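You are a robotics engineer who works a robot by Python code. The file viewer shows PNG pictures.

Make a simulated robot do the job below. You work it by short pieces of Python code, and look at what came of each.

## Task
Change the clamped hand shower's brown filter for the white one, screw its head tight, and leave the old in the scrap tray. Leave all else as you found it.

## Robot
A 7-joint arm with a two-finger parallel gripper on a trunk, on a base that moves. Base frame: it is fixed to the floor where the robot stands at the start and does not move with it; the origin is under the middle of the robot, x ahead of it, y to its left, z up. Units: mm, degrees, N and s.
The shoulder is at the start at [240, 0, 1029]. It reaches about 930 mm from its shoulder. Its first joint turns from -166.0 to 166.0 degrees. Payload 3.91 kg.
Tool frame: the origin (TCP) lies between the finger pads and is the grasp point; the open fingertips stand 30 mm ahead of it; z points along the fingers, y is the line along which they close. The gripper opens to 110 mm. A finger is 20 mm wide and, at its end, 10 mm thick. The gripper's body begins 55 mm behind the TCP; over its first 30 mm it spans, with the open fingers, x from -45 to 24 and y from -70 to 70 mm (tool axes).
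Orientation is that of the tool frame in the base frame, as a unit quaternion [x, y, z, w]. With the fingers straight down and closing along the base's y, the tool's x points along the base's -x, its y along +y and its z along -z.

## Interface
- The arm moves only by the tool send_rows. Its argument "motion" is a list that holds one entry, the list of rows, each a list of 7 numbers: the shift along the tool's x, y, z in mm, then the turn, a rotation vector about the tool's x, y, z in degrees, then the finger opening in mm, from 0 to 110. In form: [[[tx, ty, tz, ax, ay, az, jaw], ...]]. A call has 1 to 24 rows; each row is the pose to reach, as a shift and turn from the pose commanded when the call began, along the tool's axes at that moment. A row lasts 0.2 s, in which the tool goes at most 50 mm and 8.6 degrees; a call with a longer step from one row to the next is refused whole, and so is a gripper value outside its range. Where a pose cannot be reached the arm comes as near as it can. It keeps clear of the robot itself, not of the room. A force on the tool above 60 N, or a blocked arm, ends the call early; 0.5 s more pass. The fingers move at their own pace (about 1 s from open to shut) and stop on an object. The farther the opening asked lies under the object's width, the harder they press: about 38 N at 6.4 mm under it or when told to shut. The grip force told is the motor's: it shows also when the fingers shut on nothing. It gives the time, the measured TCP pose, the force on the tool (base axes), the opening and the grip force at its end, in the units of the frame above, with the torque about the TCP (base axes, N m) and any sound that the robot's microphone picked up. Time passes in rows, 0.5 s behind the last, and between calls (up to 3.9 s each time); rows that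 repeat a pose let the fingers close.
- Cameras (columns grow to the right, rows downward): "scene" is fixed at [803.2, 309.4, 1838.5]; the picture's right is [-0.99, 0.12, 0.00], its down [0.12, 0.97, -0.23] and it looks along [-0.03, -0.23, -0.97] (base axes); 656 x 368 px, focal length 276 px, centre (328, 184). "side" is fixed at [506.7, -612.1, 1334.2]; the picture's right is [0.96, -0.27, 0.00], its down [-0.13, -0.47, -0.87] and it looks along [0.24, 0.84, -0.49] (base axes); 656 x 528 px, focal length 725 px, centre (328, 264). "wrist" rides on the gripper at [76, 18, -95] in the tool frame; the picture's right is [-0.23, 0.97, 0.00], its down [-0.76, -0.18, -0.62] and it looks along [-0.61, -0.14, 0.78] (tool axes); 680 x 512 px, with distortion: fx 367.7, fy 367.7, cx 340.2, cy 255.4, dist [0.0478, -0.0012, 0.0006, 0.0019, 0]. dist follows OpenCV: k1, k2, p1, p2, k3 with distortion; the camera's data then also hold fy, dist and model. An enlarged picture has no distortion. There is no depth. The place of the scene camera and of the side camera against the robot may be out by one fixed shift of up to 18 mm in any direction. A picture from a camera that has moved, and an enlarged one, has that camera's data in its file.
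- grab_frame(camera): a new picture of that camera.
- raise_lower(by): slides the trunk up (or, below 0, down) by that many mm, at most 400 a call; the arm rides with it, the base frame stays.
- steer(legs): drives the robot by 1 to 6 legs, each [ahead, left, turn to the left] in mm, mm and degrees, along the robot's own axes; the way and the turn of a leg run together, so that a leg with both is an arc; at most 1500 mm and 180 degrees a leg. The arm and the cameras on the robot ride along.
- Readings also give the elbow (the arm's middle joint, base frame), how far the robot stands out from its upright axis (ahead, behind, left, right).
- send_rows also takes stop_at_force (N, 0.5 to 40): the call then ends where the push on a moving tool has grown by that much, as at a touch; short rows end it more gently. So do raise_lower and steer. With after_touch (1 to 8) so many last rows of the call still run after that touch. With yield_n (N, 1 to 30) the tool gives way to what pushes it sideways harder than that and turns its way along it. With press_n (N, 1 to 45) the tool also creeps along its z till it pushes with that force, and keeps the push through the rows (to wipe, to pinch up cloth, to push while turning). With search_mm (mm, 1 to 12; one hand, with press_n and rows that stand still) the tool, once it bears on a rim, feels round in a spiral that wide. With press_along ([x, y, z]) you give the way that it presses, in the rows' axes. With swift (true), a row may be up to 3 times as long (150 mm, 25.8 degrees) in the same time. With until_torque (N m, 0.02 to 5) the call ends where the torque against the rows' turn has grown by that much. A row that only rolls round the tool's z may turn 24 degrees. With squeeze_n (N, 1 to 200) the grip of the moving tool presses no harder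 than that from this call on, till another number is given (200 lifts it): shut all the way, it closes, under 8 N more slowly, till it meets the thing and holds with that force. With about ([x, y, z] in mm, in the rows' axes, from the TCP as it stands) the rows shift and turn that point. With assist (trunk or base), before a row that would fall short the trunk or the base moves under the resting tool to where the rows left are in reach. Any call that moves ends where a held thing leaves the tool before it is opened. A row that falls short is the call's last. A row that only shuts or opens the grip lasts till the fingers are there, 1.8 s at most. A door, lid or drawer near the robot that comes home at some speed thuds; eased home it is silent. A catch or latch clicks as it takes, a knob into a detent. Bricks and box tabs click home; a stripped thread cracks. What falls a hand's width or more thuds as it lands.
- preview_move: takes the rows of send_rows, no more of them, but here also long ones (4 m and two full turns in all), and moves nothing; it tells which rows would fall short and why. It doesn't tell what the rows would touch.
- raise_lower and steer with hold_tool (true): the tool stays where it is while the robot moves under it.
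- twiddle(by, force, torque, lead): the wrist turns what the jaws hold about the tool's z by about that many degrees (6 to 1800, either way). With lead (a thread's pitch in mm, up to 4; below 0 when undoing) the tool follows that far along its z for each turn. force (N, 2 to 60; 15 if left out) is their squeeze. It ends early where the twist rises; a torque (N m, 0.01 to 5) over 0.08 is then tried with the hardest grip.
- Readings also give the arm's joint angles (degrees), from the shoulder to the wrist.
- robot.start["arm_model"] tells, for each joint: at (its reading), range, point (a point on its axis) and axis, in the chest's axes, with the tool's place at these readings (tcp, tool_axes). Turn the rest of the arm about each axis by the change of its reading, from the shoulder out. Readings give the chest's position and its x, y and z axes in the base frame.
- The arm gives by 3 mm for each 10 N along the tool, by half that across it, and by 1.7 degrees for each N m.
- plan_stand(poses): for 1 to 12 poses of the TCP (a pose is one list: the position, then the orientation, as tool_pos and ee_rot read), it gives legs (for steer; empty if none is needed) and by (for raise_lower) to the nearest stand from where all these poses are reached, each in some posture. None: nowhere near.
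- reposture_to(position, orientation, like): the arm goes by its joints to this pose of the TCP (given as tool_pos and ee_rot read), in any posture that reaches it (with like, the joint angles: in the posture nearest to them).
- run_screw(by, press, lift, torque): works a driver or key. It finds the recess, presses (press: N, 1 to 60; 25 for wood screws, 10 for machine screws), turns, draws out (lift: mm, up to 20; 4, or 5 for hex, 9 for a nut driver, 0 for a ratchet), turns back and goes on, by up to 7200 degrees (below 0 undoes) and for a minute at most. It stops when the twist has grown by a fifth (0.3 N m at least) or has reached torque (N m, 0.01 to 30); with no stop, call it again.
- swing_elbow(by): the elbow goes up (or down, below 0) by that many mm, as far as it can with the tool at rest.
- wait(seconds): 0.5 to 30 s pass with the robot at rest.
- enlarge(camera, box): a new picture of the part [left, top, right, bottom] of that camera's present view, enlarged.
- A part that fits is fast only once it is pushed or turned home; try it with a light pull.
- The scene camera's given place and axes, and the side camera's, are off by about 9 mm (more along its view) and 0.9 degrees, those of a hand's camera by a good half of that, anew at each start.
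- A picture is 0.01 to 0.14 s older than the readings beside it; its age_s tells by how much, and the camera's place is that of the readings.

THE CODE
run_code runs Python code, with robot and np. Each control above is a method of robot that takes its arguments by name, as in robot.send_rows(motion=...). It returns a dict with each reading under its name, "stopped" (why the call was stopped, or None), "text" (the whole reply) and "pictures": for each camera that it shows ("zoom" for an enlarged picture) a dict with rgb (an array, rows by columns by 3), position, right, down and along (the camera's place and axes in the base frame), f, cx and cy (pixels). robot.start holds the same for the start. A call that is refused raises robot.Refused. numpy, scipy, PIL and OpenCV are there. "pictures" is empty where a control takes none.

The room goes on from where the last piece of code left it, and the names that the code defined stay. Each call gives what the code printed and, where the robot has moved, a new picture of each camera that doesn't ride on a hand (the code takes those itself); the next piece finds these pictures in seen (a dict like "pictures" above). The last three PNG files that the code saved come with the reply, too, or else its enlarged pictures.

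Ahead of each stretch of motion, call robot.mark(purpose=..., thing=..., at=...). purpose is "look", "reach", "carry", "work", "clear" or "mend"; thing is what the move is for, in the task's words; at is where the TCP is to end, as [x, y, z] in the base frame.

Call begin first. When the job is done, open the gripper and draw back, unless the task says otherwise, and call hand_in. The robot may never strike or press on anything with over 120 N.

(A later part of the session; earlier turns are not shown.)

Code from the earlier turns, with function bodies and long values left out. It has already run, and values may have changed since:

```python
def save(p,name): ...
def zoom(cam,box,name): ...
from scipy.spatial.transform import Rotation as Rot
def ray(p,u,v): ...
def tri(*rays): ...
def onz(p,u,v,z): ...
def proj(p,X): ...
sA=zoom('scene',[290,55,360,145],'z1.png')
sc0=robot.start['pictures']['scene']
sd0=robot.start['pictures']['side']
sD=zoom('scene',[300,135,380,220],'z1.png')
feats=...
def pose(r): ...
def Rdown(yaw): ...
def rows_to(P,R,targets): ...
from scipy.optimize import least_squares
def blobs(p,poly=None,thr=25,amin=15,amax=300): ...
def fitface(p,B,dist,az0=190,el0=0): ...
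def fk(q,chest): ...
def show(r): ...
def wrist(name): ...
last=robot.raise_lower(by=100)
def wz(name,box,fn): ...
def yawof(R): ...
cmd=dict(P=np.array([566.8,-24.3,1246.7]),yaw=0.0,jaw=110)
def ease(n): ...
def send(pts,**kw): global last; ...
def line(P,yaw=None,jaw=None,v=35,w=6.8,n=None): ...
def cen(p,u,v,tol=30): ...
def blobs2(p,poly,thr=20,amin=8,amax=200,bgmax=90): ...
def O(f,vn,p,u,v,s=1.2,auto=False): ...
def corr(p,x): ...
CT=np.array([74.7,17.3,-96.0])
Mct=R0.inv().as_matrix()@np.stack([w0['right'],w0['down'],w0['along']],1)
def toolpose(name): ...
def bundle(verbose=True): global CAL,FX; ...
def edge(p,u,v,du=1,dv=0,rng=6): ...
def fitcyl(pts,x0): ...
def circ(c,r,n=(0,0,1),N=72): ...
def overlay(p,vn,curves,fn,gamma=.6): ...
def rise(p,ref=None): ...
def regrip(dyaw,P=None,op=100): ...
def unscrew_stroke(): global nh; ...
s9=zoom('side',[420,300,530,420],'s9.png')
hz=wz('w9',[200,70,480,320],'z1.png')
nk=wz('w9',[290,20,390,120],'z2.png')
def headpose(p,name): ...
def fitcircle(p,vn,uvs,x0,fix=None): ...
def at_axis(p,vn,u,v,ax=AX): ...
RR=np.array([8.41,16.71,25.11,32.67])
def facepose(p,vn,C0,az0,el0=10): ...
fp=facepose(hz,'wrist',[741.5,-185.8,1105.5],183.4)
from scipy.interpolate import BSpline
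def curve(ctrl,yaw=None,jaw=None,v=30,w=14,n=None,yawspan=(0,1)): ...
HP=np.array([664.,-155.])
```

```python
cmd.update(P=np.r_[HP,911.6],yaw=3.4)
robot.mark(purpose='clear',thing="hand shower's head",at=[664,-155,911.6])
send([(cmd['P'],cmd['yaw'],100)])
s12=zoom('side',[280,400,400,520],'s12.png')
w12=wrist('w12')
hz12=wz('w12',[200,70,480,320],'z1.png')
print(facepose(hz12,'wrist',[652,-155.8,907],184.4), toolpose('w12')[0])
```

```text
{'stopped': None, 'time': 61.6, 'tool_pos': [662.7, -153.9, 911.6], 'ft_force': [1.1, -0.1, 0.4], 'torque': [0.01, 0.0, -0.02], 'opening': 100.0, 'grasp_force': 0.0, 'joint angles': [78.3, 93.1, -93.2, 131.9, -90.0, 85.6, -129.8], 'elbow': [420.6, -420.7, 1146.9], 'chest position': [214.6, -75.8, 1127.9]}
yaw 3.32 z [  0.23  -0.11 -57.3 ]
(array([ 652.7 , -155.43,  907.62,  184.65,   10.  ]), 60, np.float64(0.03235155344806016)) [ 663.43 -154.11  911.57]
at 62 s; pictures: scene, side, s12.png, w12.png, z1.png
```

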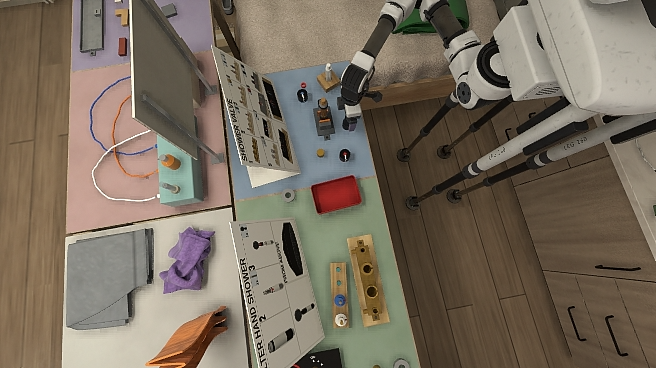

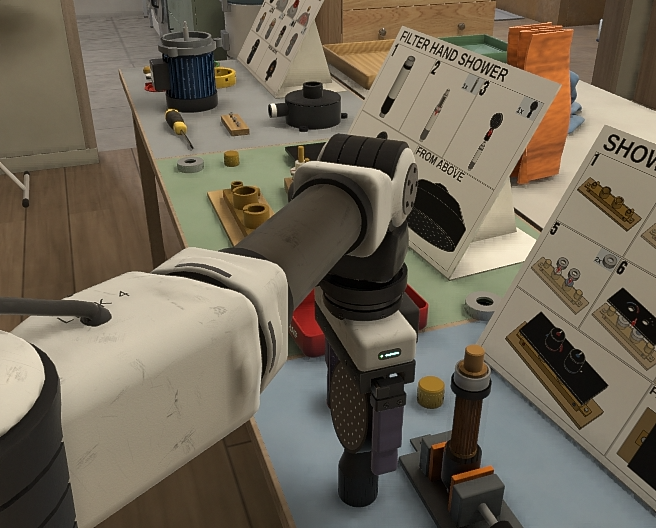

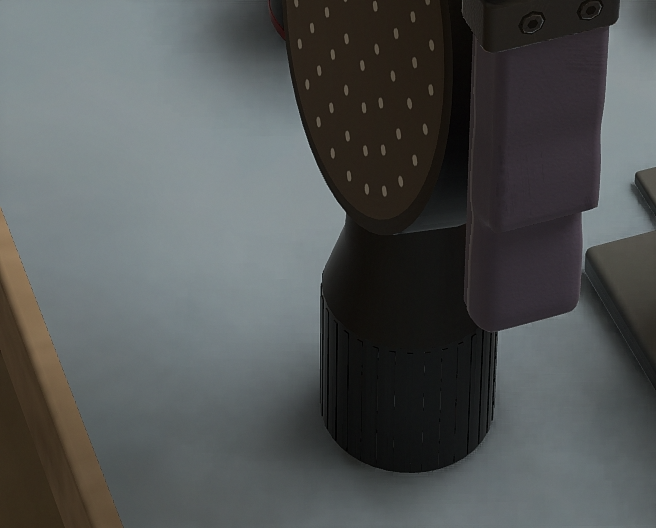

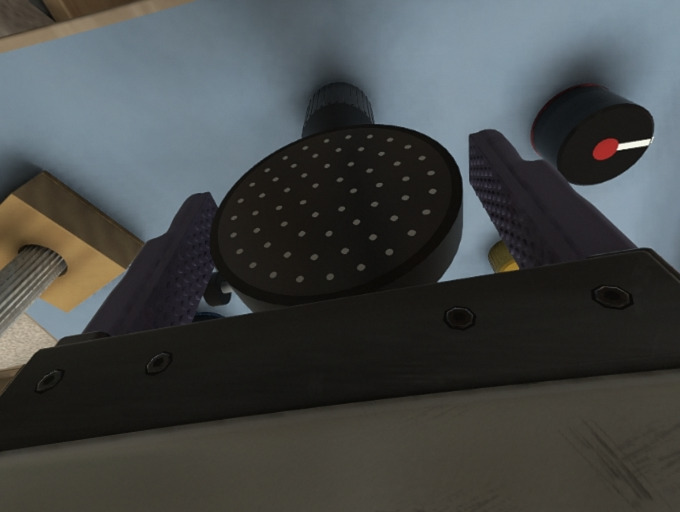

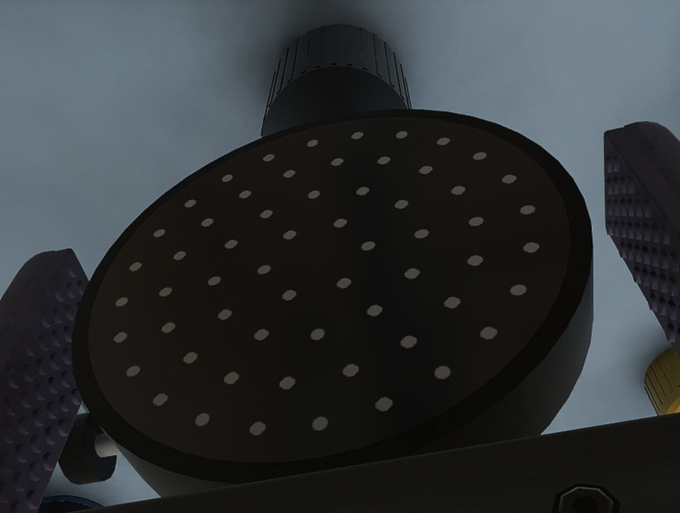

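```python
def jac(q,chest):
    p,Rm,_=fk(q,chest); J=np.zeros((6,7))
    for i in range(7):
        d=np.array(q,float); d[i]+=0.01; p2,R2,_=fk(d,chest)
        J[:3,i]=(p2-p)/0.01; J[3:,i]=Rot.from_matrix(R2@Rm.T).as_rotvec(degrees=True)/0.01
    return J,p,Rm
def simik(q,chest,targets,steps=15):
    q=np.array(q,float); out=[]
    for P,R in targets:
        for s in range(steps+3):
            J,p,Rm=jac(q,chest); e=np.r_[P-p,(R*Rot.from_matrix(Rm).inv()).as_rotvec(degrees=True)]
            q=q+np.linalg.pinv(J)@e/max(1,steps-s)
        out.append((q.copy(),fk(q,chest)[2]))
    return out
ch=np.array([213.2,-75.3,1128.1])
print(fk(last['joint angles'],np.array(last['chest position']))[0::2])
o=simik([69.9,105.7,-73.4,106.2,-70.1,100.9,-142.8],ch,[(np.array([664,-155,1100.]),Rdown(3.4)),(np.array([664,-155,919.]),Rdown(3.4))]); print(o[-1][0],'obs [78.5, 93.4, -92.3, 132.0, -89.1, 86.0, -129.9]')
o=simik([71.9,109.2,-83.2,109.9,-69.5,89.6,35.8],ch,[(np.array([752,-184,1056.]),Rdown(y)) for y in (-90,3.4)]); print(o[-1][0],'obs [69.7, 98.6, -75.5, 109.9, -77.0, 100.5, -141.1]')
def Rtilt(az,tilt):  # fingers point toward azimuth az, camera on top
    return Rot.from_euler('z',az,degrees=True)*Rot.from_euler('y',-tilt,degrees=True)*Rdown(-180)
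for nm,v in feats.items():
    if 'tray' in nm: print(nm,tri(*[ray(corr(a[0],CAL[c]),a[1],a[2]) for a,c in zip(v,('scene','side','w0'))]))
for az_,tl in ((8,70),(8,60),(-10,65),(25,65)):
    o=simik(last['joint angles'],ch,[(np.array([664,-155,1015.]),Rdown(3.4)),(np.array([710,-170,1015.]),Rdown(-45)),(np.array([753,-185,983.]),Rdown(-90)),(np.array([753,-185,1090.]),Rdown(-90)),(np.array([685,118,1000.]),Rtilt(az_,tl)),(np.array([685,118,858.]),Rtilt(az_,tl))])
    print(az_,tl)
    for q,pts in o[-3:]: print('  ',q,'elbow',pts[3],'wrist',pts[5])
```

```text
(array([ 664.3 , -153.67,  912.57]), [array([ 314.6,  -75.8, 1227.9]), array([ 314.6,  -75.8, 1127.9]), array([ 336.51, -181.4 , 1133.73]), array([ 421.97, -420.74, 1145.41]), array([ 518.69, -349.39, 1136.55]), array([ 663.85, -153.17, 1117.57]), array([ 663.97, -153.34, 1047.57])])
[  78.51   93.21  -92.16  131.57  -89.04   86.26 -130.45] obs [78.5, 93.4, -92.3, 132.0, -89.1, 86.0, -129.9]
[  68.46   93.82  -72.63  109.93  -80.23  104.91 -140.08] obs [69.7, 98.6, -75.5, 109.9, -77.0, 100.5, -141.1]
tray_near_r (array([670.67,  61.66, 830.71]), [0.3, 0.4, 0.2])
tray_near_l (array([660.11, 166.24, 829.74]), [0.9, 0.4, 1.0])
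tray_far_l (array([820.26, 184.99, 831.34]), [1.5, 1.2, 1.9])
tray_far_r (array([832.4 ,  81.01, 831.56]), [0.6, 0.2, 0.7])
8 70
   [ 71.99 112.55 -80.84 107.42 -65.8   91.46 -52.43] elbow [ 448.41 -378.64 1271.35] wrist [ 753.   -184.92 1295.  ]
   [  32.52   88.44 -103.28  150.31 -169.53  107.29  102.33] elbow [ 634.86 -239.72 1110.2 ] wrist [ 494.27   91.2  1070.2 ]
   [  28.7    80.62 -128.35  139.24 -190.67  103.32  112.86] elbow [ 634.88 -219.89 1047.89] wrist [494.27  91.2  928.2 ]
8 60
   [ 71.99 112.55 -80.84 107.42 -65.8   91.46 -52.43] elbow [ 448.41 -378.64 1271.35] wrist [ 753.   -184.92 1295.  ]
   [  32.09  102.53  -99.53  149.1  -147.66   97.22  112.73] elbow [ 630.46 -233.17 1200.5 ] wrist [ 509.24   93.3  1102.58]
   [  24.72   91.43 -125.88  140.79 -171.59   97.05  121.66] elbow [ 652.49 -200.06 1116.43] wrist [509.24  93.3  960.58]
-10 65
   [ 71.99 112.55 -80.84 107.42 -65.8   91.46 -52.43] elbow [ 448.41 -378.64 1271.35] wrist [ 753.   -184.92 1295.  ]
   [  18.36  104.03 -103.63  142.71 -139.8   116.31  129.68] elbow [ 657.36 -153.41 1207.3 ] wrist [ 502.07  150.26 1086.72]
   [  10.75   92.42 -126.38  133.94 -156.48  114.33  139.75] elbow [ 672.7  -114.64 1122.43] wrist [502.07 150.26 944.72]
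25 65
   [ 71.99 112.55 -80.84 107.42 -65.8   91.46 -52.43] elbow [ 448.41 -378.64 1271.35] wrist [ 753.   -184.92 1295.  ]
   [  47.72   84.72  -99.07  152.92 -165.09   81.69   85.43] elbow [ 579.75 -316.71 1089.47] wrist [ 516.65   39.5  1086.72]
   [  48.52   74.89 -125.72  142.73 -193.83   74.76   91.5 ] elbow [ 561.29 -312.67 1014.41] wrist [516.65  39.5  944.72]
at 62 s; pictures: none, as the robot has not moved
```

```python
robot.mark(purpose='clear',thing="hand shower's head",at=[664,-155,990])
send(line([664,-155,990],v=22))
robot.mark(purpose='reach',thing="brown filter",at=[753.8,-185,984])
AXC=np.array([753.9,-185.0])
send(curve([[668,-156,1030],[*AXC,1040],[*AXC,1008]],yaw=-90,jaw=36,v=16,w=11))
w13=wrist('w13'); print(toolpose('w13')[0])
s13=zoom('side',[420,290,530,410],'s13.png')
z13=wz('w13',[270,70,410,210],'z1.png')
```

```text
{'stopped': None, 'time': 62.8, 'tool_pos': [662.4, -154.0, 990.3], 'ft_force': [-0.4, 0.5, -1.0], 'torque': [-0.01, 0.01, 0.03], 'opening': 100.0, 'grasp_force': 0.1, 'joint angles': [79.0, 98.3, -81.9, 130.8, -78.6, 90.7, -130.9], 'elbow': [415.8, -419.2, 1183.3], 'chest position': [214.5, -75.8, 1127.9]}
yaw 3.32 z [  0.23  -0.11 -57.3 ]
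Traceback (most recent call last):
  File "code37", line 6, in <module>
    send(curve([[668,-156,1030],[*AXC,1040],[*AXC,1008]],yaw=-90,jaw=36,v=16,w=11))
    ~~~~^^^^^^^^^^^^^^^^^^^^^^^^^^^^^^^^^^^^^^^^^^^^^^^^^^^^^^^^^^^^^^^^^^^^^^^^^^^
  File "code14", line 15, in send
    last=robot.send_rows(motion=[rows],**kw)
Refused: row 2 steps farther than a row can; nothing moved
at 63 s; pictures: scene, side
```

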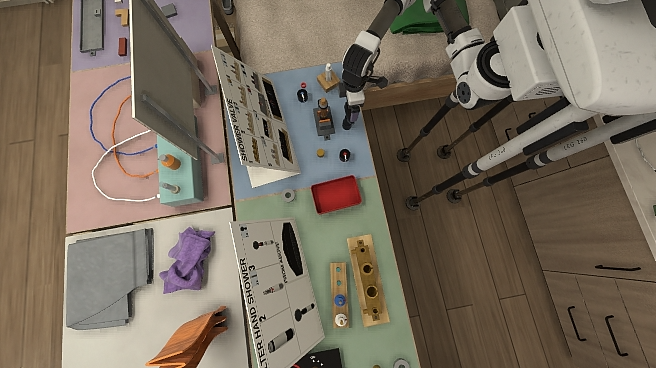

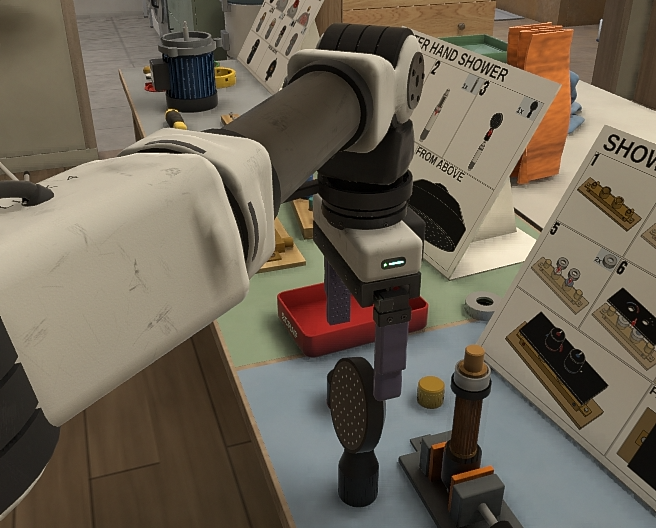

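```python
robot.mark(purpose='reach',thing="brown filter",at=[753.8,-185,984])
send(curve([[675,-158,1025],[*AXC,1035],[*AXC,1008]],yaw=-90,jaw=36,v=16,w=6.3))
w13=wrist('w13'); print(toolpose('w13')[0])
s13=zoom('side',[420,290,530,410],'s13.png')
z13=wz('w13',[270,70,410,210],'z1.png')
```

```text
{'stopped': None, 'time': 66.1, 'tool_pos': [751.4, -183.8, 1010.5], 'ft_force': [-0.3, -0.2, -0.2], 'torque': [-0.03, -0.02, 0.0], 'opening': 36.8, 'grasp_force': 0.0, 'joint angles': [71.5, 108.1, -88.8, 112.0, -72.7, 84.5, -50.1], 'elbow': [455.5, -391.0, 1242.6], 'chest position': [214.5, -75.8, 1127.9]}
yaw -90.0 z [ -0.16   0.   -57.3 ]
[ 753.36 -184.1  1009.47]
at 66 s; pictures: scene, side, w13.png, s13.png, z1.png
```

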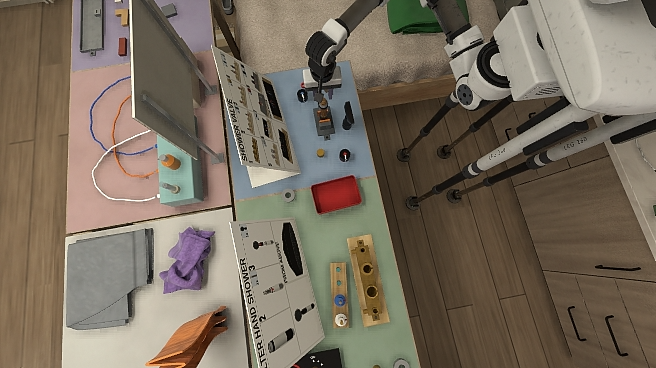

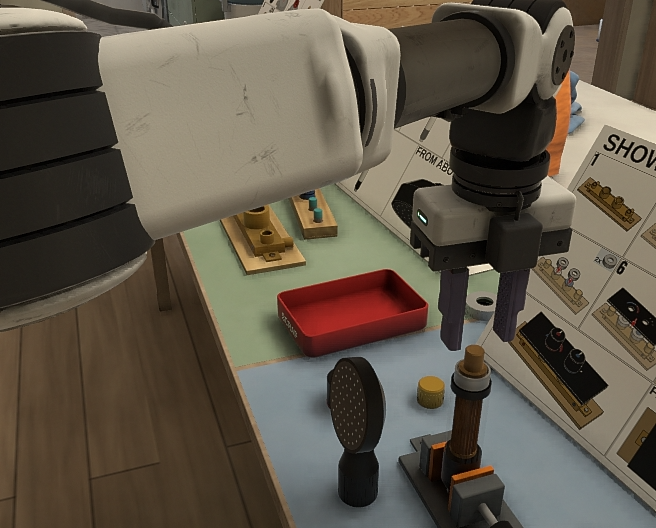

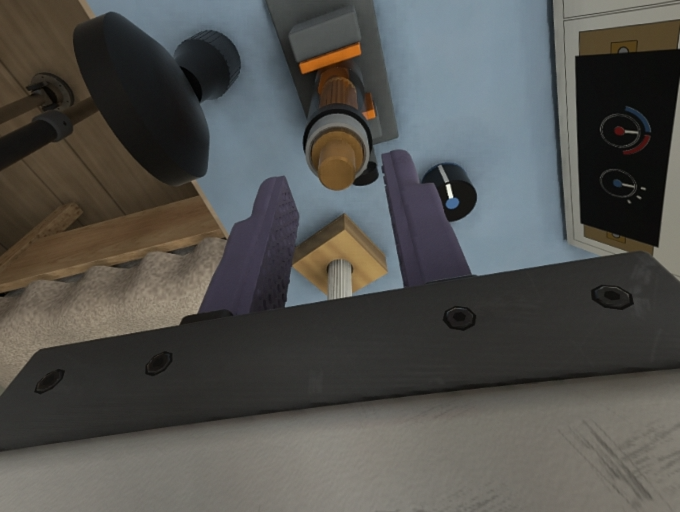

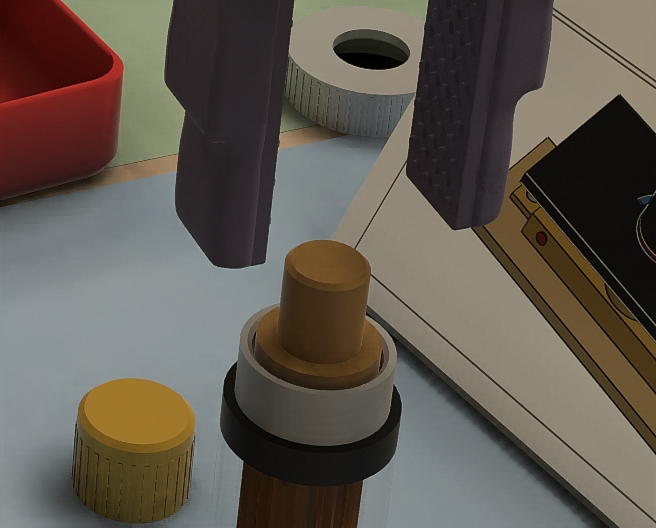

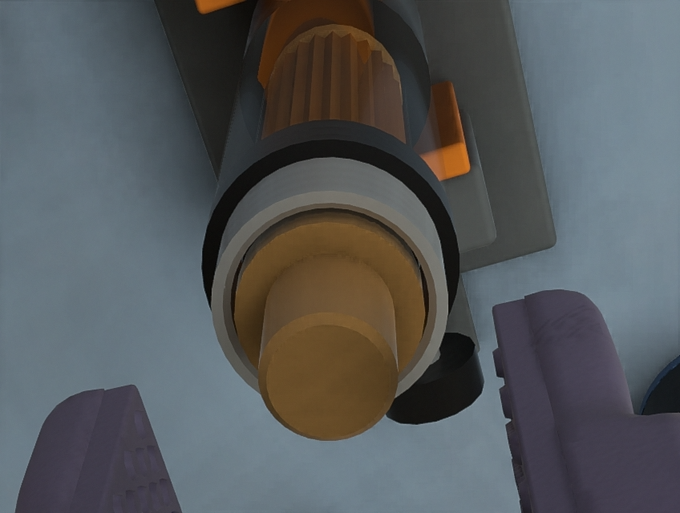

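```python
def toolcam(p):
    q=dict(p); q['position']=CT.copy(); q['right'],q['down'],q['along']=Mct.T; return corr(q,CAL['wrist'])
def campose(p):  # tool pose implied by the wrist camera's data
    M=np.stack([p['right'],p['down'],p['along']],1); R=Rot.from_matrix(M@Mct.T); return p['position']-R.apply(CT),R
def fitcirc(q,pts,c0,r,free_r=False,fixz=None):
    rs=[ray(q,u,v) for u,v in pts]
    def res(x):
        z=x[2] if fixz is None else fixz; rr=x[2] if fixz is not None else r
        return [np.linalg.norm((o+d*(z-o[2])/d[2])[:2]-x[:2])-rr for o,d in rs]
    s=least_squares(res,np.r_[c0[:2],c0[2] if fixz is None else r]); return s.x,round(float(np.sqrt(np.mean(s.fun**2))),2)
print('campose',campose(w13)[0])
stem=[(259,376),(275,418),(330,440),(380,420),(398,376),(380,333),(328,313),(277,333)]
neck=[(212,310),(225,355),(255,390),(420,378),(448,305),(430,243),(385,203),(330,191),(270,205),(228,245)]
print('stem in tool',fitcirc(toolcam(z13),stem,[0,0,42],8))
print('neck in tool',fitcirc(toolcam(z13),neck,[0,0,60],15))
print('stem base',fitcirc(corr(z13,CAL['wrist']),stem,[753,-185,968],8),fitcirc(corr(z13,CAL['wrist']),stem,[753,-185,968],8,fixz=967.4))
print('neck base',fitcirc(corr(z13,CAL['wrist']),neck,[753,-185,948],15),fitcirc(corr(z13,CAL['wrist']),neck,[753,-185,948],15,fixz=948.2))
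q=corr(s13,CAL['side']); P,R=campose(w13)
for t in ((-10,-18.4,30),(-10,18.4,30),(10,18.4,30)): print(t,proj(q,P+R.apply(t)))
```

```text
campose [ 755.4  -184.47 1008.49]
stem in tool (array([-0.76, -0.65, 43.57]), 0.05)
neck in tool (array([-1.22, -0.75, 63.8 ]), 0.05)
stem base (array([ 754.71, -185.25,  964.96]), 0.05) (array([ 755.02, -184.08,    7.86]), 0.04)
neck base (array([ 754.6 , -185.73,  944.73]), 0.05) (array([ 754.99, -184.26,   14.68]), 0.05)
(-10, -18.4, 30) [[277.34 263.15]]
(-10, 18.4, 30) [[459.03 230.93]]
(10, 18.4, 30) [[408.93 171.83]]
at 66 s; pictures: none, as the robot has not moved
```

```python
AXC=np.array([753.4,-185.2])
robot.mark(purpose='reach',thing="brown filter",at=[*AXC,983])
send(line([*AXC,983],v=9)+[(np.r_[AXC,983],cmd['yaw'],0)])
print(last['text'])
w14=wrist('w14'); z14=wz('w14',[270,110,410,260],'z1.png')
s14=zoom('side',[420,290,530,410],'s14.png')
robot.mark(purpose='work',thing="brown filter",at=[*AXC,1085])
send([(np.r_[AXC,983+d],cmd['yaw'],0) for d in (1.5,3.5,6,9,12)],stop_at_force=25)
print(last['text'])
s15=zoom('side',[400,320,560,500],'s15.png')
```

```text
{'stopped': None, 'time': 67.8, 'tool_pos': [752.3, -184.9, 985.9], 'ft_force': [-0.1, 0.3, 0.7], 'torque': [-0.02, 0.0, 0.0], 'opening': 14.4, 'grasp_force': 38.2, 'joint angles': [71.3, 106.4, -91.4, 113.0, -75.3, 82.5, -49.5], 'elbow': [460.0, -394.2, 1225.7], 'chest position': [214.6, -75.8, 1127.9]}
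yaw -89.84 z [ -0.08   0.08 -57.3 ]
time: 67.8
tool_pos: [752.3, -184.9, 985.9]
ee_rot: [0.706, 0.708, 0.0, -0.001]
ft_force: [-0.1, 0.3, 0.7]
torque: [-0.02, 0.0, 0.0]
opening: 14.4
grasp_force: 38.2
joint angles: [71.3, 106.4, -91.4, 113.0, -75.3, 82.5, -49.5]
elbow: [460.0, -394.2, 1225.7]
joints allow a turn about the tool's z of: [140.0, -120.0]
trunk travel left (down, up): [-643.0, 40.0]
robot x, y, heading: [73.5, -76.0, -0.0]
stands out: [734.0, 340.0, 340.0, 392.0]
chest position: [214.6, -75.8, 1127.9]
chest axes: [[1.0, 0.0, 0.0], [0.0, 1.0, 0.0], [0.0, 0.0, 1.0]]
{'stopped': None, 'time': 69.2, 'tool_pos': [752.5, -184.5, 995.2], 'ft_force': [-1.3, -0.6, 0.1], 'torque': [0.01, 0.03, 0.0], 'opening': 14.4, 'grasp_force': 37.7, 'joint angles': [71.4, 107.1, -90.2, 112.6, -74.2, 83.4, -49.8], 'elbow': [455.4, -393.7, 1232.8], 'chest position': [214.6, -75.8, 1127.9]}
yaw -89.84 z [ -0.08  -0.08 -57.3 ]
time: 69.2
tool_pos: [752.5, -184.5, 995.2]
ee_rot: [0.706, 0.708, -0.001, 0.0]
ft_force: [-1.3, -0.6, 0.1]
torque: [0.01, 0.03, 0.0]
opening: 14.4
grasp_force: 37.7
joint angles: [71.4, 107.1, -90.2, 112.6, -74.2, 83.4, -49.8]
elbow: [455.4, -393.7, 1232.8]
joints allow a turn about the tool's z of: [120.0, -120.0]
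trunk travel left (down, up): [-643.0, 40.0]
robot x, y, heading: [73.5, -76.0, -0.0]
stands out: [735.0, 340.0, 340.0, 391.0]
chest position: [214.6, -75.8, 1127.9]
chest axes: [[1.0, 0.0, 0.0], [0.0, 1.0, 0.0], [0.0, 0.0, 1.0]]
at 69 s; pictures: scene, side, z1.png, s14.png, s15.png
```

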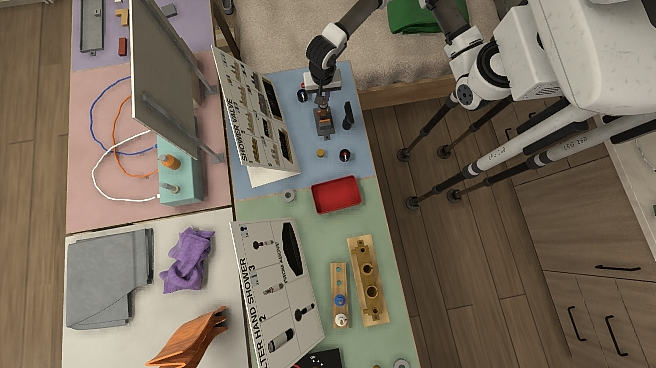

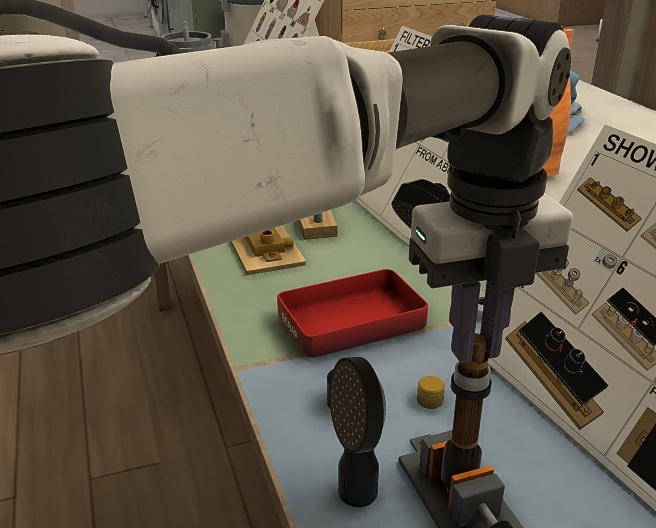

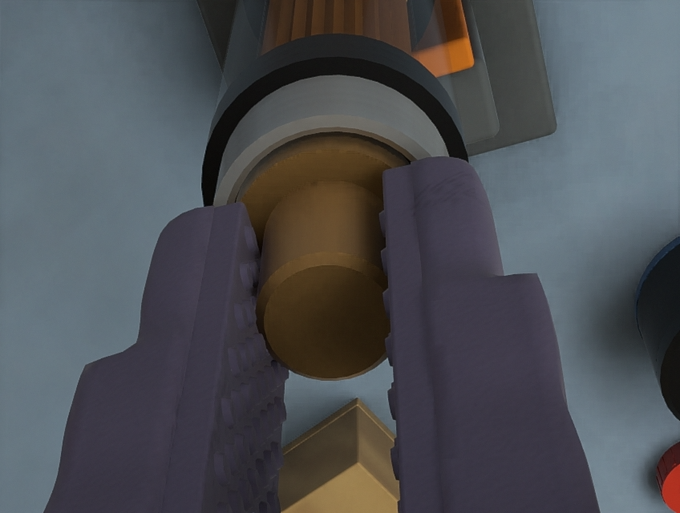

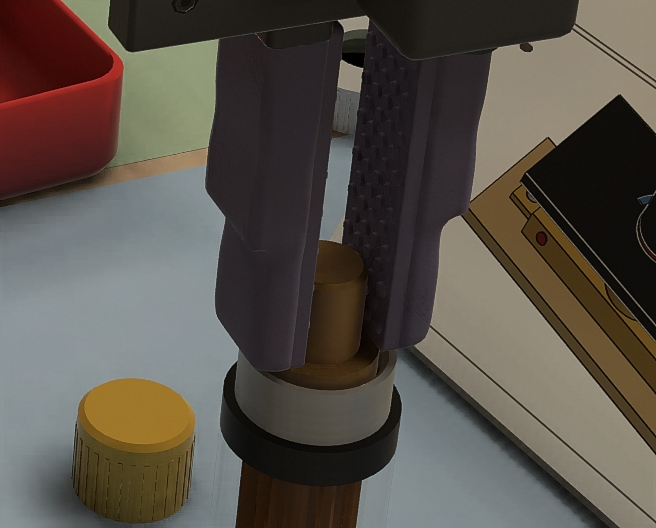

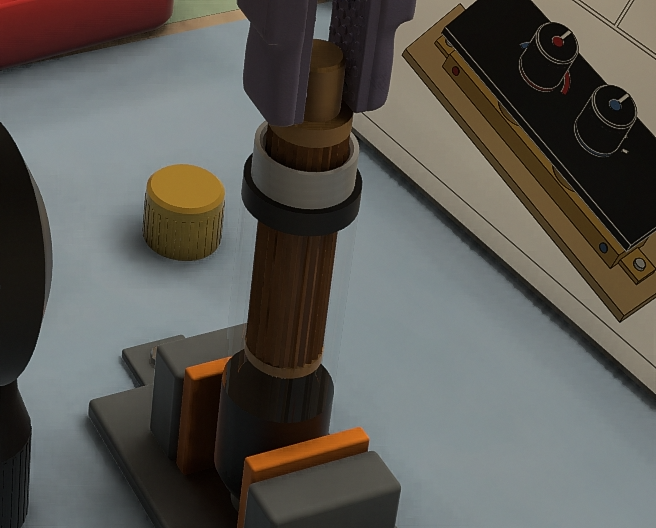

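```python
robot.mark(purpose='carry',thing="brown filter",at=[*AXC,1090])
send(line([*AXC,1090],v=10))
s16=zoom('side',[400,220,560,400],'s16.png')
s16b=zoom('side',[410,350,520,490],'s16b.png')
w16=wrist('w16')
```

```text
{'stopped': None, 'time': 71.7, 'tool_pos': [752.1, -185.1, 1091.4], 'ft_force': [0.0, -0.3, -0.6], 'torque': [-0.01, 0.02, 0.02], 'opening': 14.4, 'grasp_force': 37.6, 'joint angles': [71.5, 110.3, -79.1, 107.6, -67.3, 93.9, -51.3], 'elbow': [452.6, -382.6, 1258.9], 'chest position': [214.6, -75.8, 1127.9]}
yaw -89.84 z [ -0.08   0.08 -57.3 ]
at 72 s; pictures: scene, side, s16.png, s16b.png, w16.png
```

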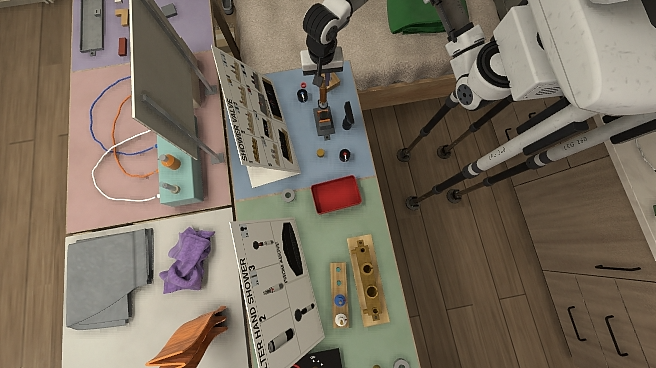

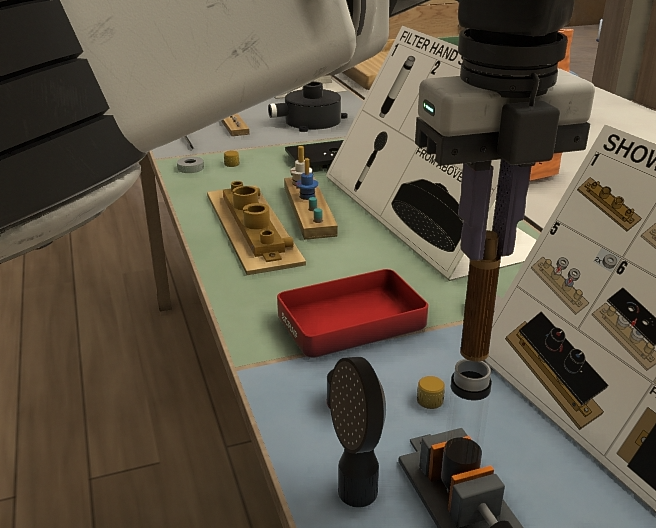

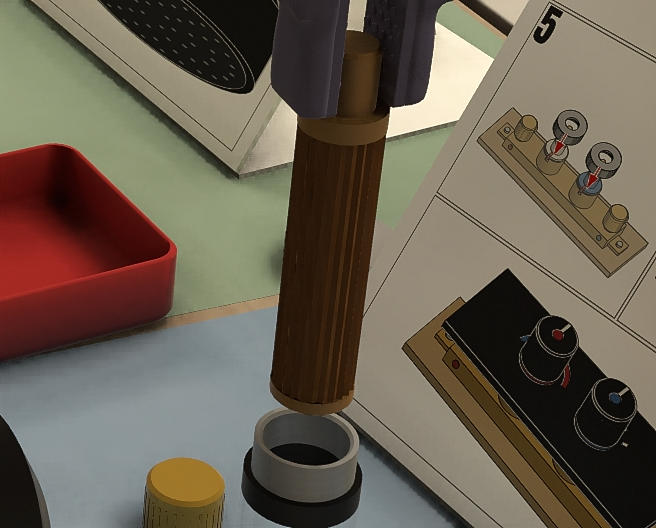

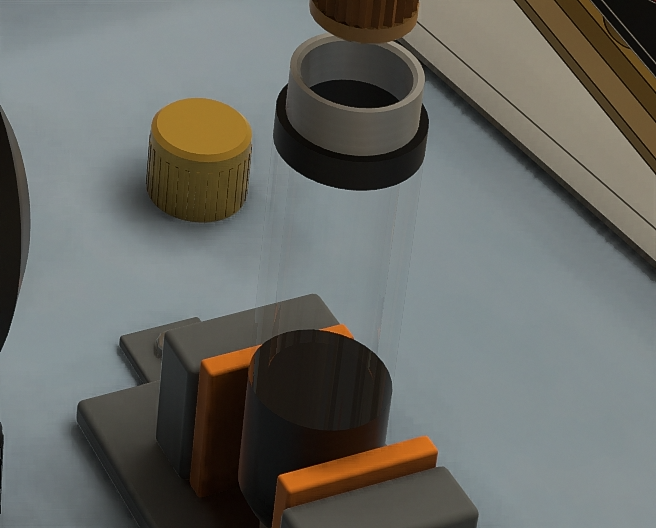

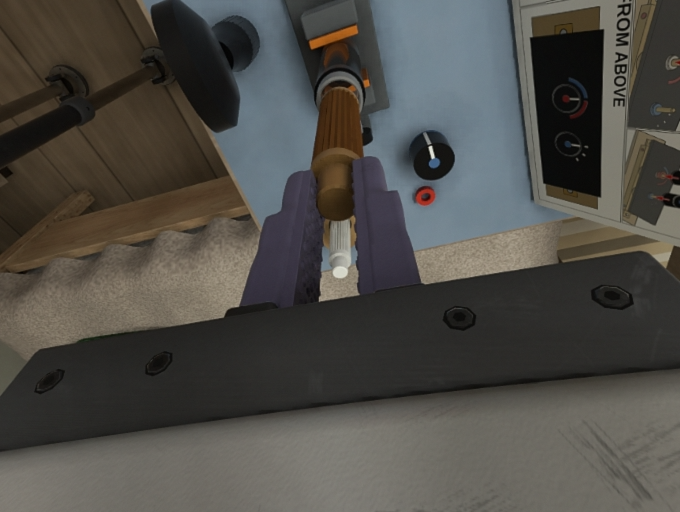

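```python
z16=wz('w16',[290,45,390,145],'z1.png')
print(at_axis(s16,'side',269,391),at_axis(s16,'side',354,398),at_axis(s16,'side',298,114),at_axis(s16,'side',390,118),at_axis(s16,'side',352,43))
from scipy.spatial.transform import Slerp
def gcurve(P0_,R0_,ctrl,R1,n,rspan=(0,1)):
    C=np.array([P0_]+[np.array(c,float) for c in ctrl]); k=min(2,len(C)-1)
    t=np.r_[[0]*k,np.linspace(0,1,len(C)-k+1),[1]*k]; sp=BSpline(t,C,k)
    X=sp(np.linspace(0,1,600)); s=np.r_[0,np.cumsum(np.linalg.norm(np.diff(X,axis=0),axis=1))]
    tt=np.arange(1,n+1)/n; e=0.4*tt+0.6*(3*tt**2-2*tt**3)
    sl=Slerp([0,1],Rot.concatenate([R0_,R1]))
    return [(np.array([np.interp(a*s[-1],s,X[:,i]) for i in range(3)]),sl(float(np.clip((a-rspan[0])/(rspan[1]-rspan[0]),0,1)))) for a in e]
LB=122.
for az_,tl in ((6.5,55),(6.5,60),(6.5,65),(0,62)):
    Rt=Rtilt(az_,tl); zt=Rt.apply([0,0,1]); end=np.array([805,130.5,803+12*np.sin(np.radians(tl))]); Pt=end-LB*zt
    path=gcurve(cmd['P'],Rdown(cmd['yaw']),[[755,-60,1085],Pt+[25,0,120],Pt+[0,0,8]],Rt,19,rspan=(0.05,0.95))
    o=simik(last['joint angles'],ch,path,steps=2)
    print(az_,tl,Pt,robot.preview_move(motion=[rows_to(cmd['P'],Rdown(cmd['yaw']),[(p,r,0) for p,r in path]+[(Pt-[0,0,5],Rt,0)])])['text'])
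    for q,pts in o[-9::2]: print('  ',q,'elbow',pts[3],'wrist',pts[5])
```

```text
[ 742.72 -178.71  962.63] [ 763.18 -190.52  964.44] [ 742.3  -178.5  1052.97] [ 762.74 -190.25 1054.93] [ 752.5  -184.04 1075.34]
6.5 55 [705.71 119.19 882.81] every row is in reach
   [  56.96  114.87  -86.59  136.19 -104.03   56.47   50.42] elbow [ 520.26 -329.14 1281.43] wrist [ 630.      5.12 1197.22]
   [  46.36  110.67  -94.58  140.65 -126.26   65.69   80.66] elbow [ 571.75 -295.48 1252.55] wrist [ 595.76   48.46 1143.03]
   [  36.93  103.32 -103.82  142.23 -143.4    79.47  100.55] elbow [ 615.32 -259.57 1202.86] wrist [ 566.68   78.79 1084.45]
   [  30.66   96.52 -111.58  141.43 -155.06   90.59  112.77] elbow [ 638.83 -230.23 1156.09] wrist [ 545.7    97.5  1034.48]
   [  28.84   93.86 -115.8   140.47 -159.53   92.39  115.49] elbow [ 644.03 -221.2  1137.02] wrist [ 538.91  100.19 1008.47]
6.5 60 [700.02 118.54 874.39] every row is in reach
   [  57.7   112.29  -87.16  138.81 -110.81   56.96   53.48] elbow [ 520.57 -337.44 1266.29] wrist [ 618.1     1.16 1184.38]
   [  46.7   105.94  -95.92  143.25 -134.67   69.62   82.11] elbow [ 576.77 -303.9  1223.46] wrist [ 581.69   44.4  1125.82]
   [  37.2    97.61 -106.16  144.04 -152.95   84.77   99.94] elbow [ 618.91 -264.82 1166.08] wrist [ 551.65   75.64 1063.94]
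   [  31.05   90.4  -114.4   142.19 -165.57   96.03  110.8 ] elbow [ 638.22 -233.53 1116.09] wrist [ 530.51   95.6  1011.48]
   [  29.38   87.86 -118.68  140.78 -170.03   97.59  113.37] elbow [ 641.27 -224.53 1097.78] wrist [523.68  98.45 984.97]
6.5 65 [695.14 117.98 865.44] every row is in reach
   [  58.31  109.03  -88.    141.2  -117.77   58.14   55.81] elbow [ 521.72 -346.   1246.66] wrist [ 607.12   -2.78 1170.67]
   [  47.17  100.65  -97.82  145.39 -143.26   73.5    82.11] elbow [ 579.92 -311.64 1189.92] wrist [ 569.03   40.45 1107.56]
   [  37.9    91.45 -109.03  145.17 -163.16   89.16   97.76] elbow [ 617.86 -270.22 1125.73] wrist [ 538.43   72.69 1042.21]
   [  32.1    83.98 -117.55  142.15 -176.94   99.94  107.37] elbow [ 631.62 -238.14 1074.16] wrist [517.43  93.93 987.18]
   [  30.63   81.58 -121.77  140.25 -181.33  101.2   109.9 ] elbow [ 632.53 -229.56 1057.03] wrist [510.58  96.96 960.16]
0 62 [697.28 130.5  870.87] every row is in reach
   [  54.76  113.34  -88.22  139.91 -115.22   60.55   61.69] elbow [ 532.44 -324.54 1271.74] wrist [ 608.09   16.84 1178.94]
   [  41.32  107.4   -97.89  143.1  -136.57   76.04   90.12] elbow [ 595.32 -276.8  1231.16] wrist [ 571.6    66.41 1119.31]
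   [  29.81   99.5  -108.33  142.28 -151.74   92.45  108.42] elbow [ 639.47 -223.66 1176.6 ] wrist [ 542.57  103.39 1056.1 ]
   [  22.62   92.24 -115.93  139.13 -161.57  104.2   119.92] elbow [ 657.98 -184.59 1126.79] wrist [ 523.05  127.17 1002.39]
   [  20.66   89.53 -119.89  137.44 -165.2   105.81  122.71] elbow [ 660.66 -173.63 1107.62] wrist [516.32 130.5  975.19]
at 72 s; pictures: scene, side, z1.png
```

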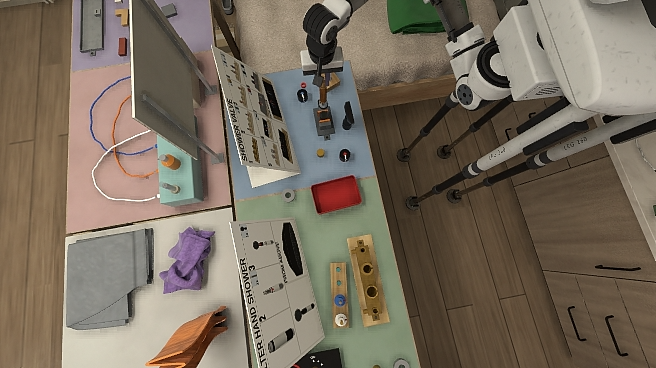

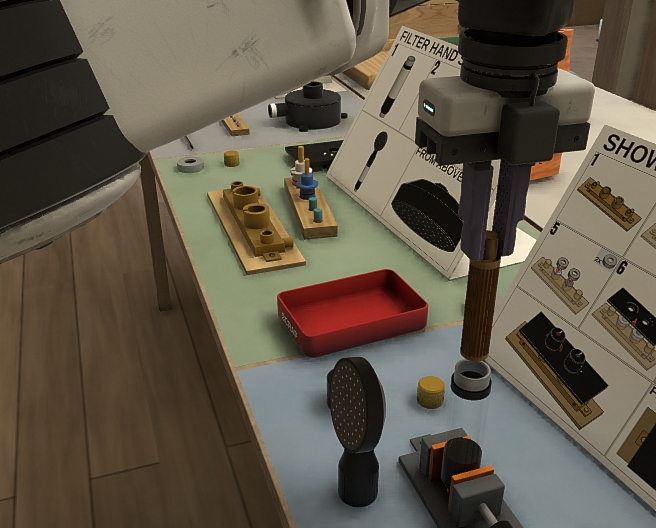

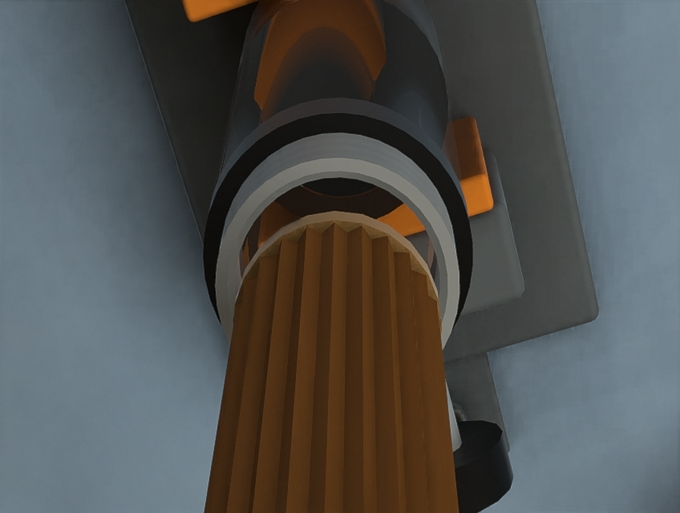

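```python
LB=128.5
Rt=Rtilt(6.5,60); zt=Rt.apply([0,0,1]); end=np.array([803,130.5,803+12*np.sin(np.radians(60))]); Pt=end-LB*zt
path=gcurve(cmd['P'],Rdown(cmd['yaw']),[[752,-60,1092],Pt+[25,0,120],Pt+[0,0,10]],Rt,19,rspan=(0.05,0.95))
print(np.array([p+r.apply([0,0,LB]) for p,r in path]))
G=dict(P=cmd['P'].copy(),R=Rdown(cmd['yaw']))
def gsend(path,**kw):
    global last
    last=robot.send_rows(motion=[rows_to(G['P'],G['R'],path)],**kw)
    if last['stopped'] is None: G.update(P=np.array(path[-1][0],float),R=path[-1][1])
    else: G.update(P=pose(last)[0],R=pose(last)[1])
    show(last)
robot.mark(purpose='carry',thing="brown filter",at=[float(a) for a in Pt])
gsend([(p,r,0) for p,r in path])
w17=wrist('w17')
s17=zoom('scene',[295,160,395,230],'s17.png')
```

```text
[[ 753.25 -174.39  961.58]
 [ 754.11 -158.58  961.4 ]
 [ 758.42 -135.84  960.96]
 [ 763.52 -109.92  960.19]
 [ 769.28  -81.67  958.94]
 [ 775.47  -51.98  957.01]
 [ 781.84  -21.76  954.18]
 [ 788.07    8.06  950.21]
 [ 793.85   36.62  944.94]
 [ 798.88   63.11  938.24]
 [ 802.94   86.44  929.42]
 [ 805.91  105.29  917.87]
 [ 807.8   118.98  904.08]
 [ 808.73  127.44  889.04]
 [ 808.93  131.38  873.88]
 [ 808.59  131.94  859.59]
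 [ 807.91  130.36  846.93]
 [ 805.41  130.29  833.92]
 [ 803.    130.5   823.39]]
{'stopped': None, 'time': 76.0, 'tool_pos': [691.5, 119.1, 890.5], 'ft_force': [-0.6, 0.4, -0.9], 'torque': [-0.01, -0.01, -0.01], 'opening': 14.4, 'grasp_force': 38.0, 'joint angles': [23.7, 97.7, -121.8, 142.5, -163.9, 96.9, 124.1], 'elbow': [656.1, -192.7, 1157.5], 'chest position': [214.5, -75.9, 1127.6]}
yaw -173.18 z [ 49.34   5.79 -28.55]
at 76 s; pictures: scene, side, w17.png, s17.png
```

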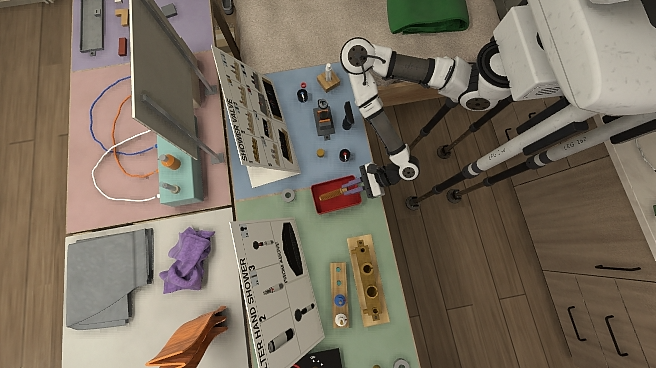

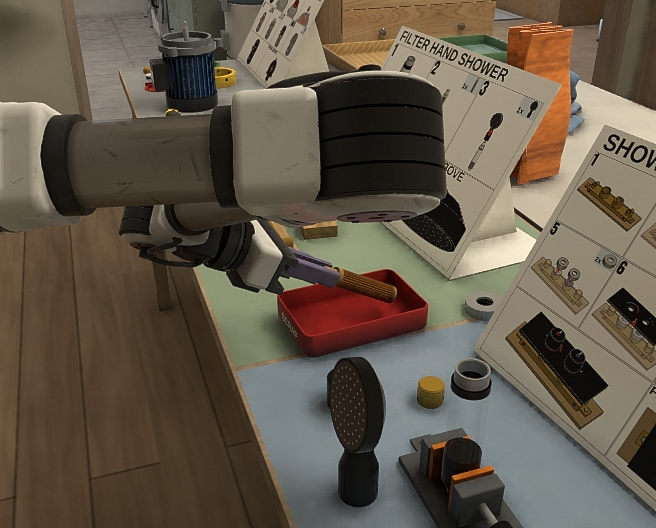

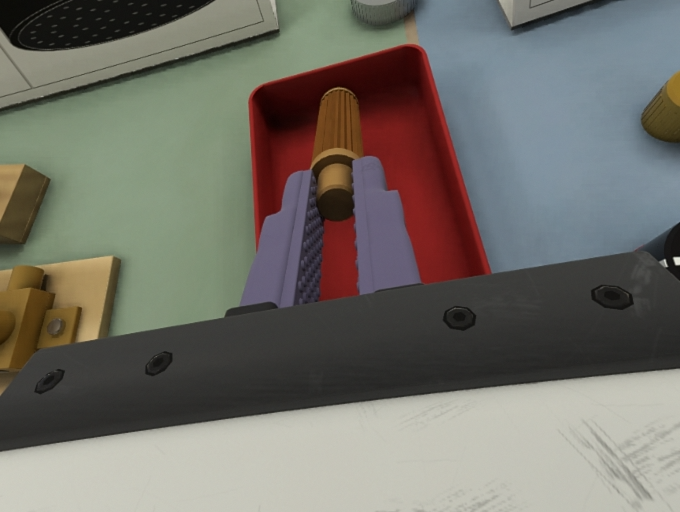

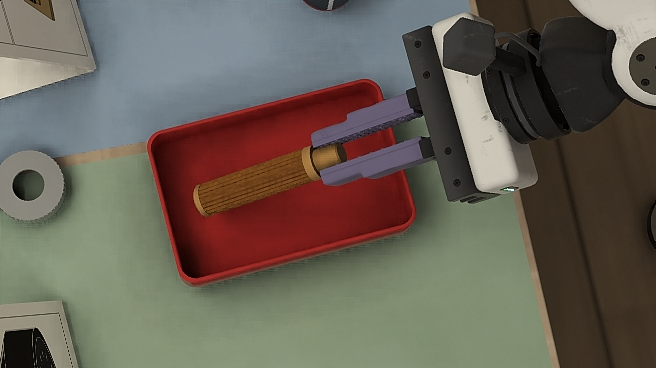

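```python
path=[]
for s in ease(7):
    tl=60+9*s; R_=Rtilt(6.5,tl); e_=np.array([803,130.5,823.4+(812.5-823.4)*s]); path.append((e_-R_.apply([0,0,LB]),R_,0))
t=robot.preview_move(motion=[rows_to(G['P'],G['R'],path)])['text']; print(t)
if 'every row' in t:
    robot.mark(purpose='carry',thing="brown filter",at=[float(a) for a in path[-1][0]])
    gsend(path,stop_at_force=3)
s18=zoom('side',[220,230,450,370],'s18.png')
```

```text
every row is in reach
{'stopped': None, 'time': 77.9, 'tool_pos': [683.0, 118.3, 859.6], 'ft_force': [0.1, 0.2, -1.0], 'torque': [0.06, 0.0, -0.03], 'opening': 14.4, 'grasp_force': 37.9, 'joint angles': [0.8, 107.7, -144.0, 139.5, -164.1, 102.5, 152.5], 'elbow': [667.4, -61.8, 1209.5], 'chest position': [214.5, -75.8, 1127.9]}
yaw -173.4 z [ 53.16   6.06 -20.5 ]
at 78 s; pictures: scene, side, s18.png
```

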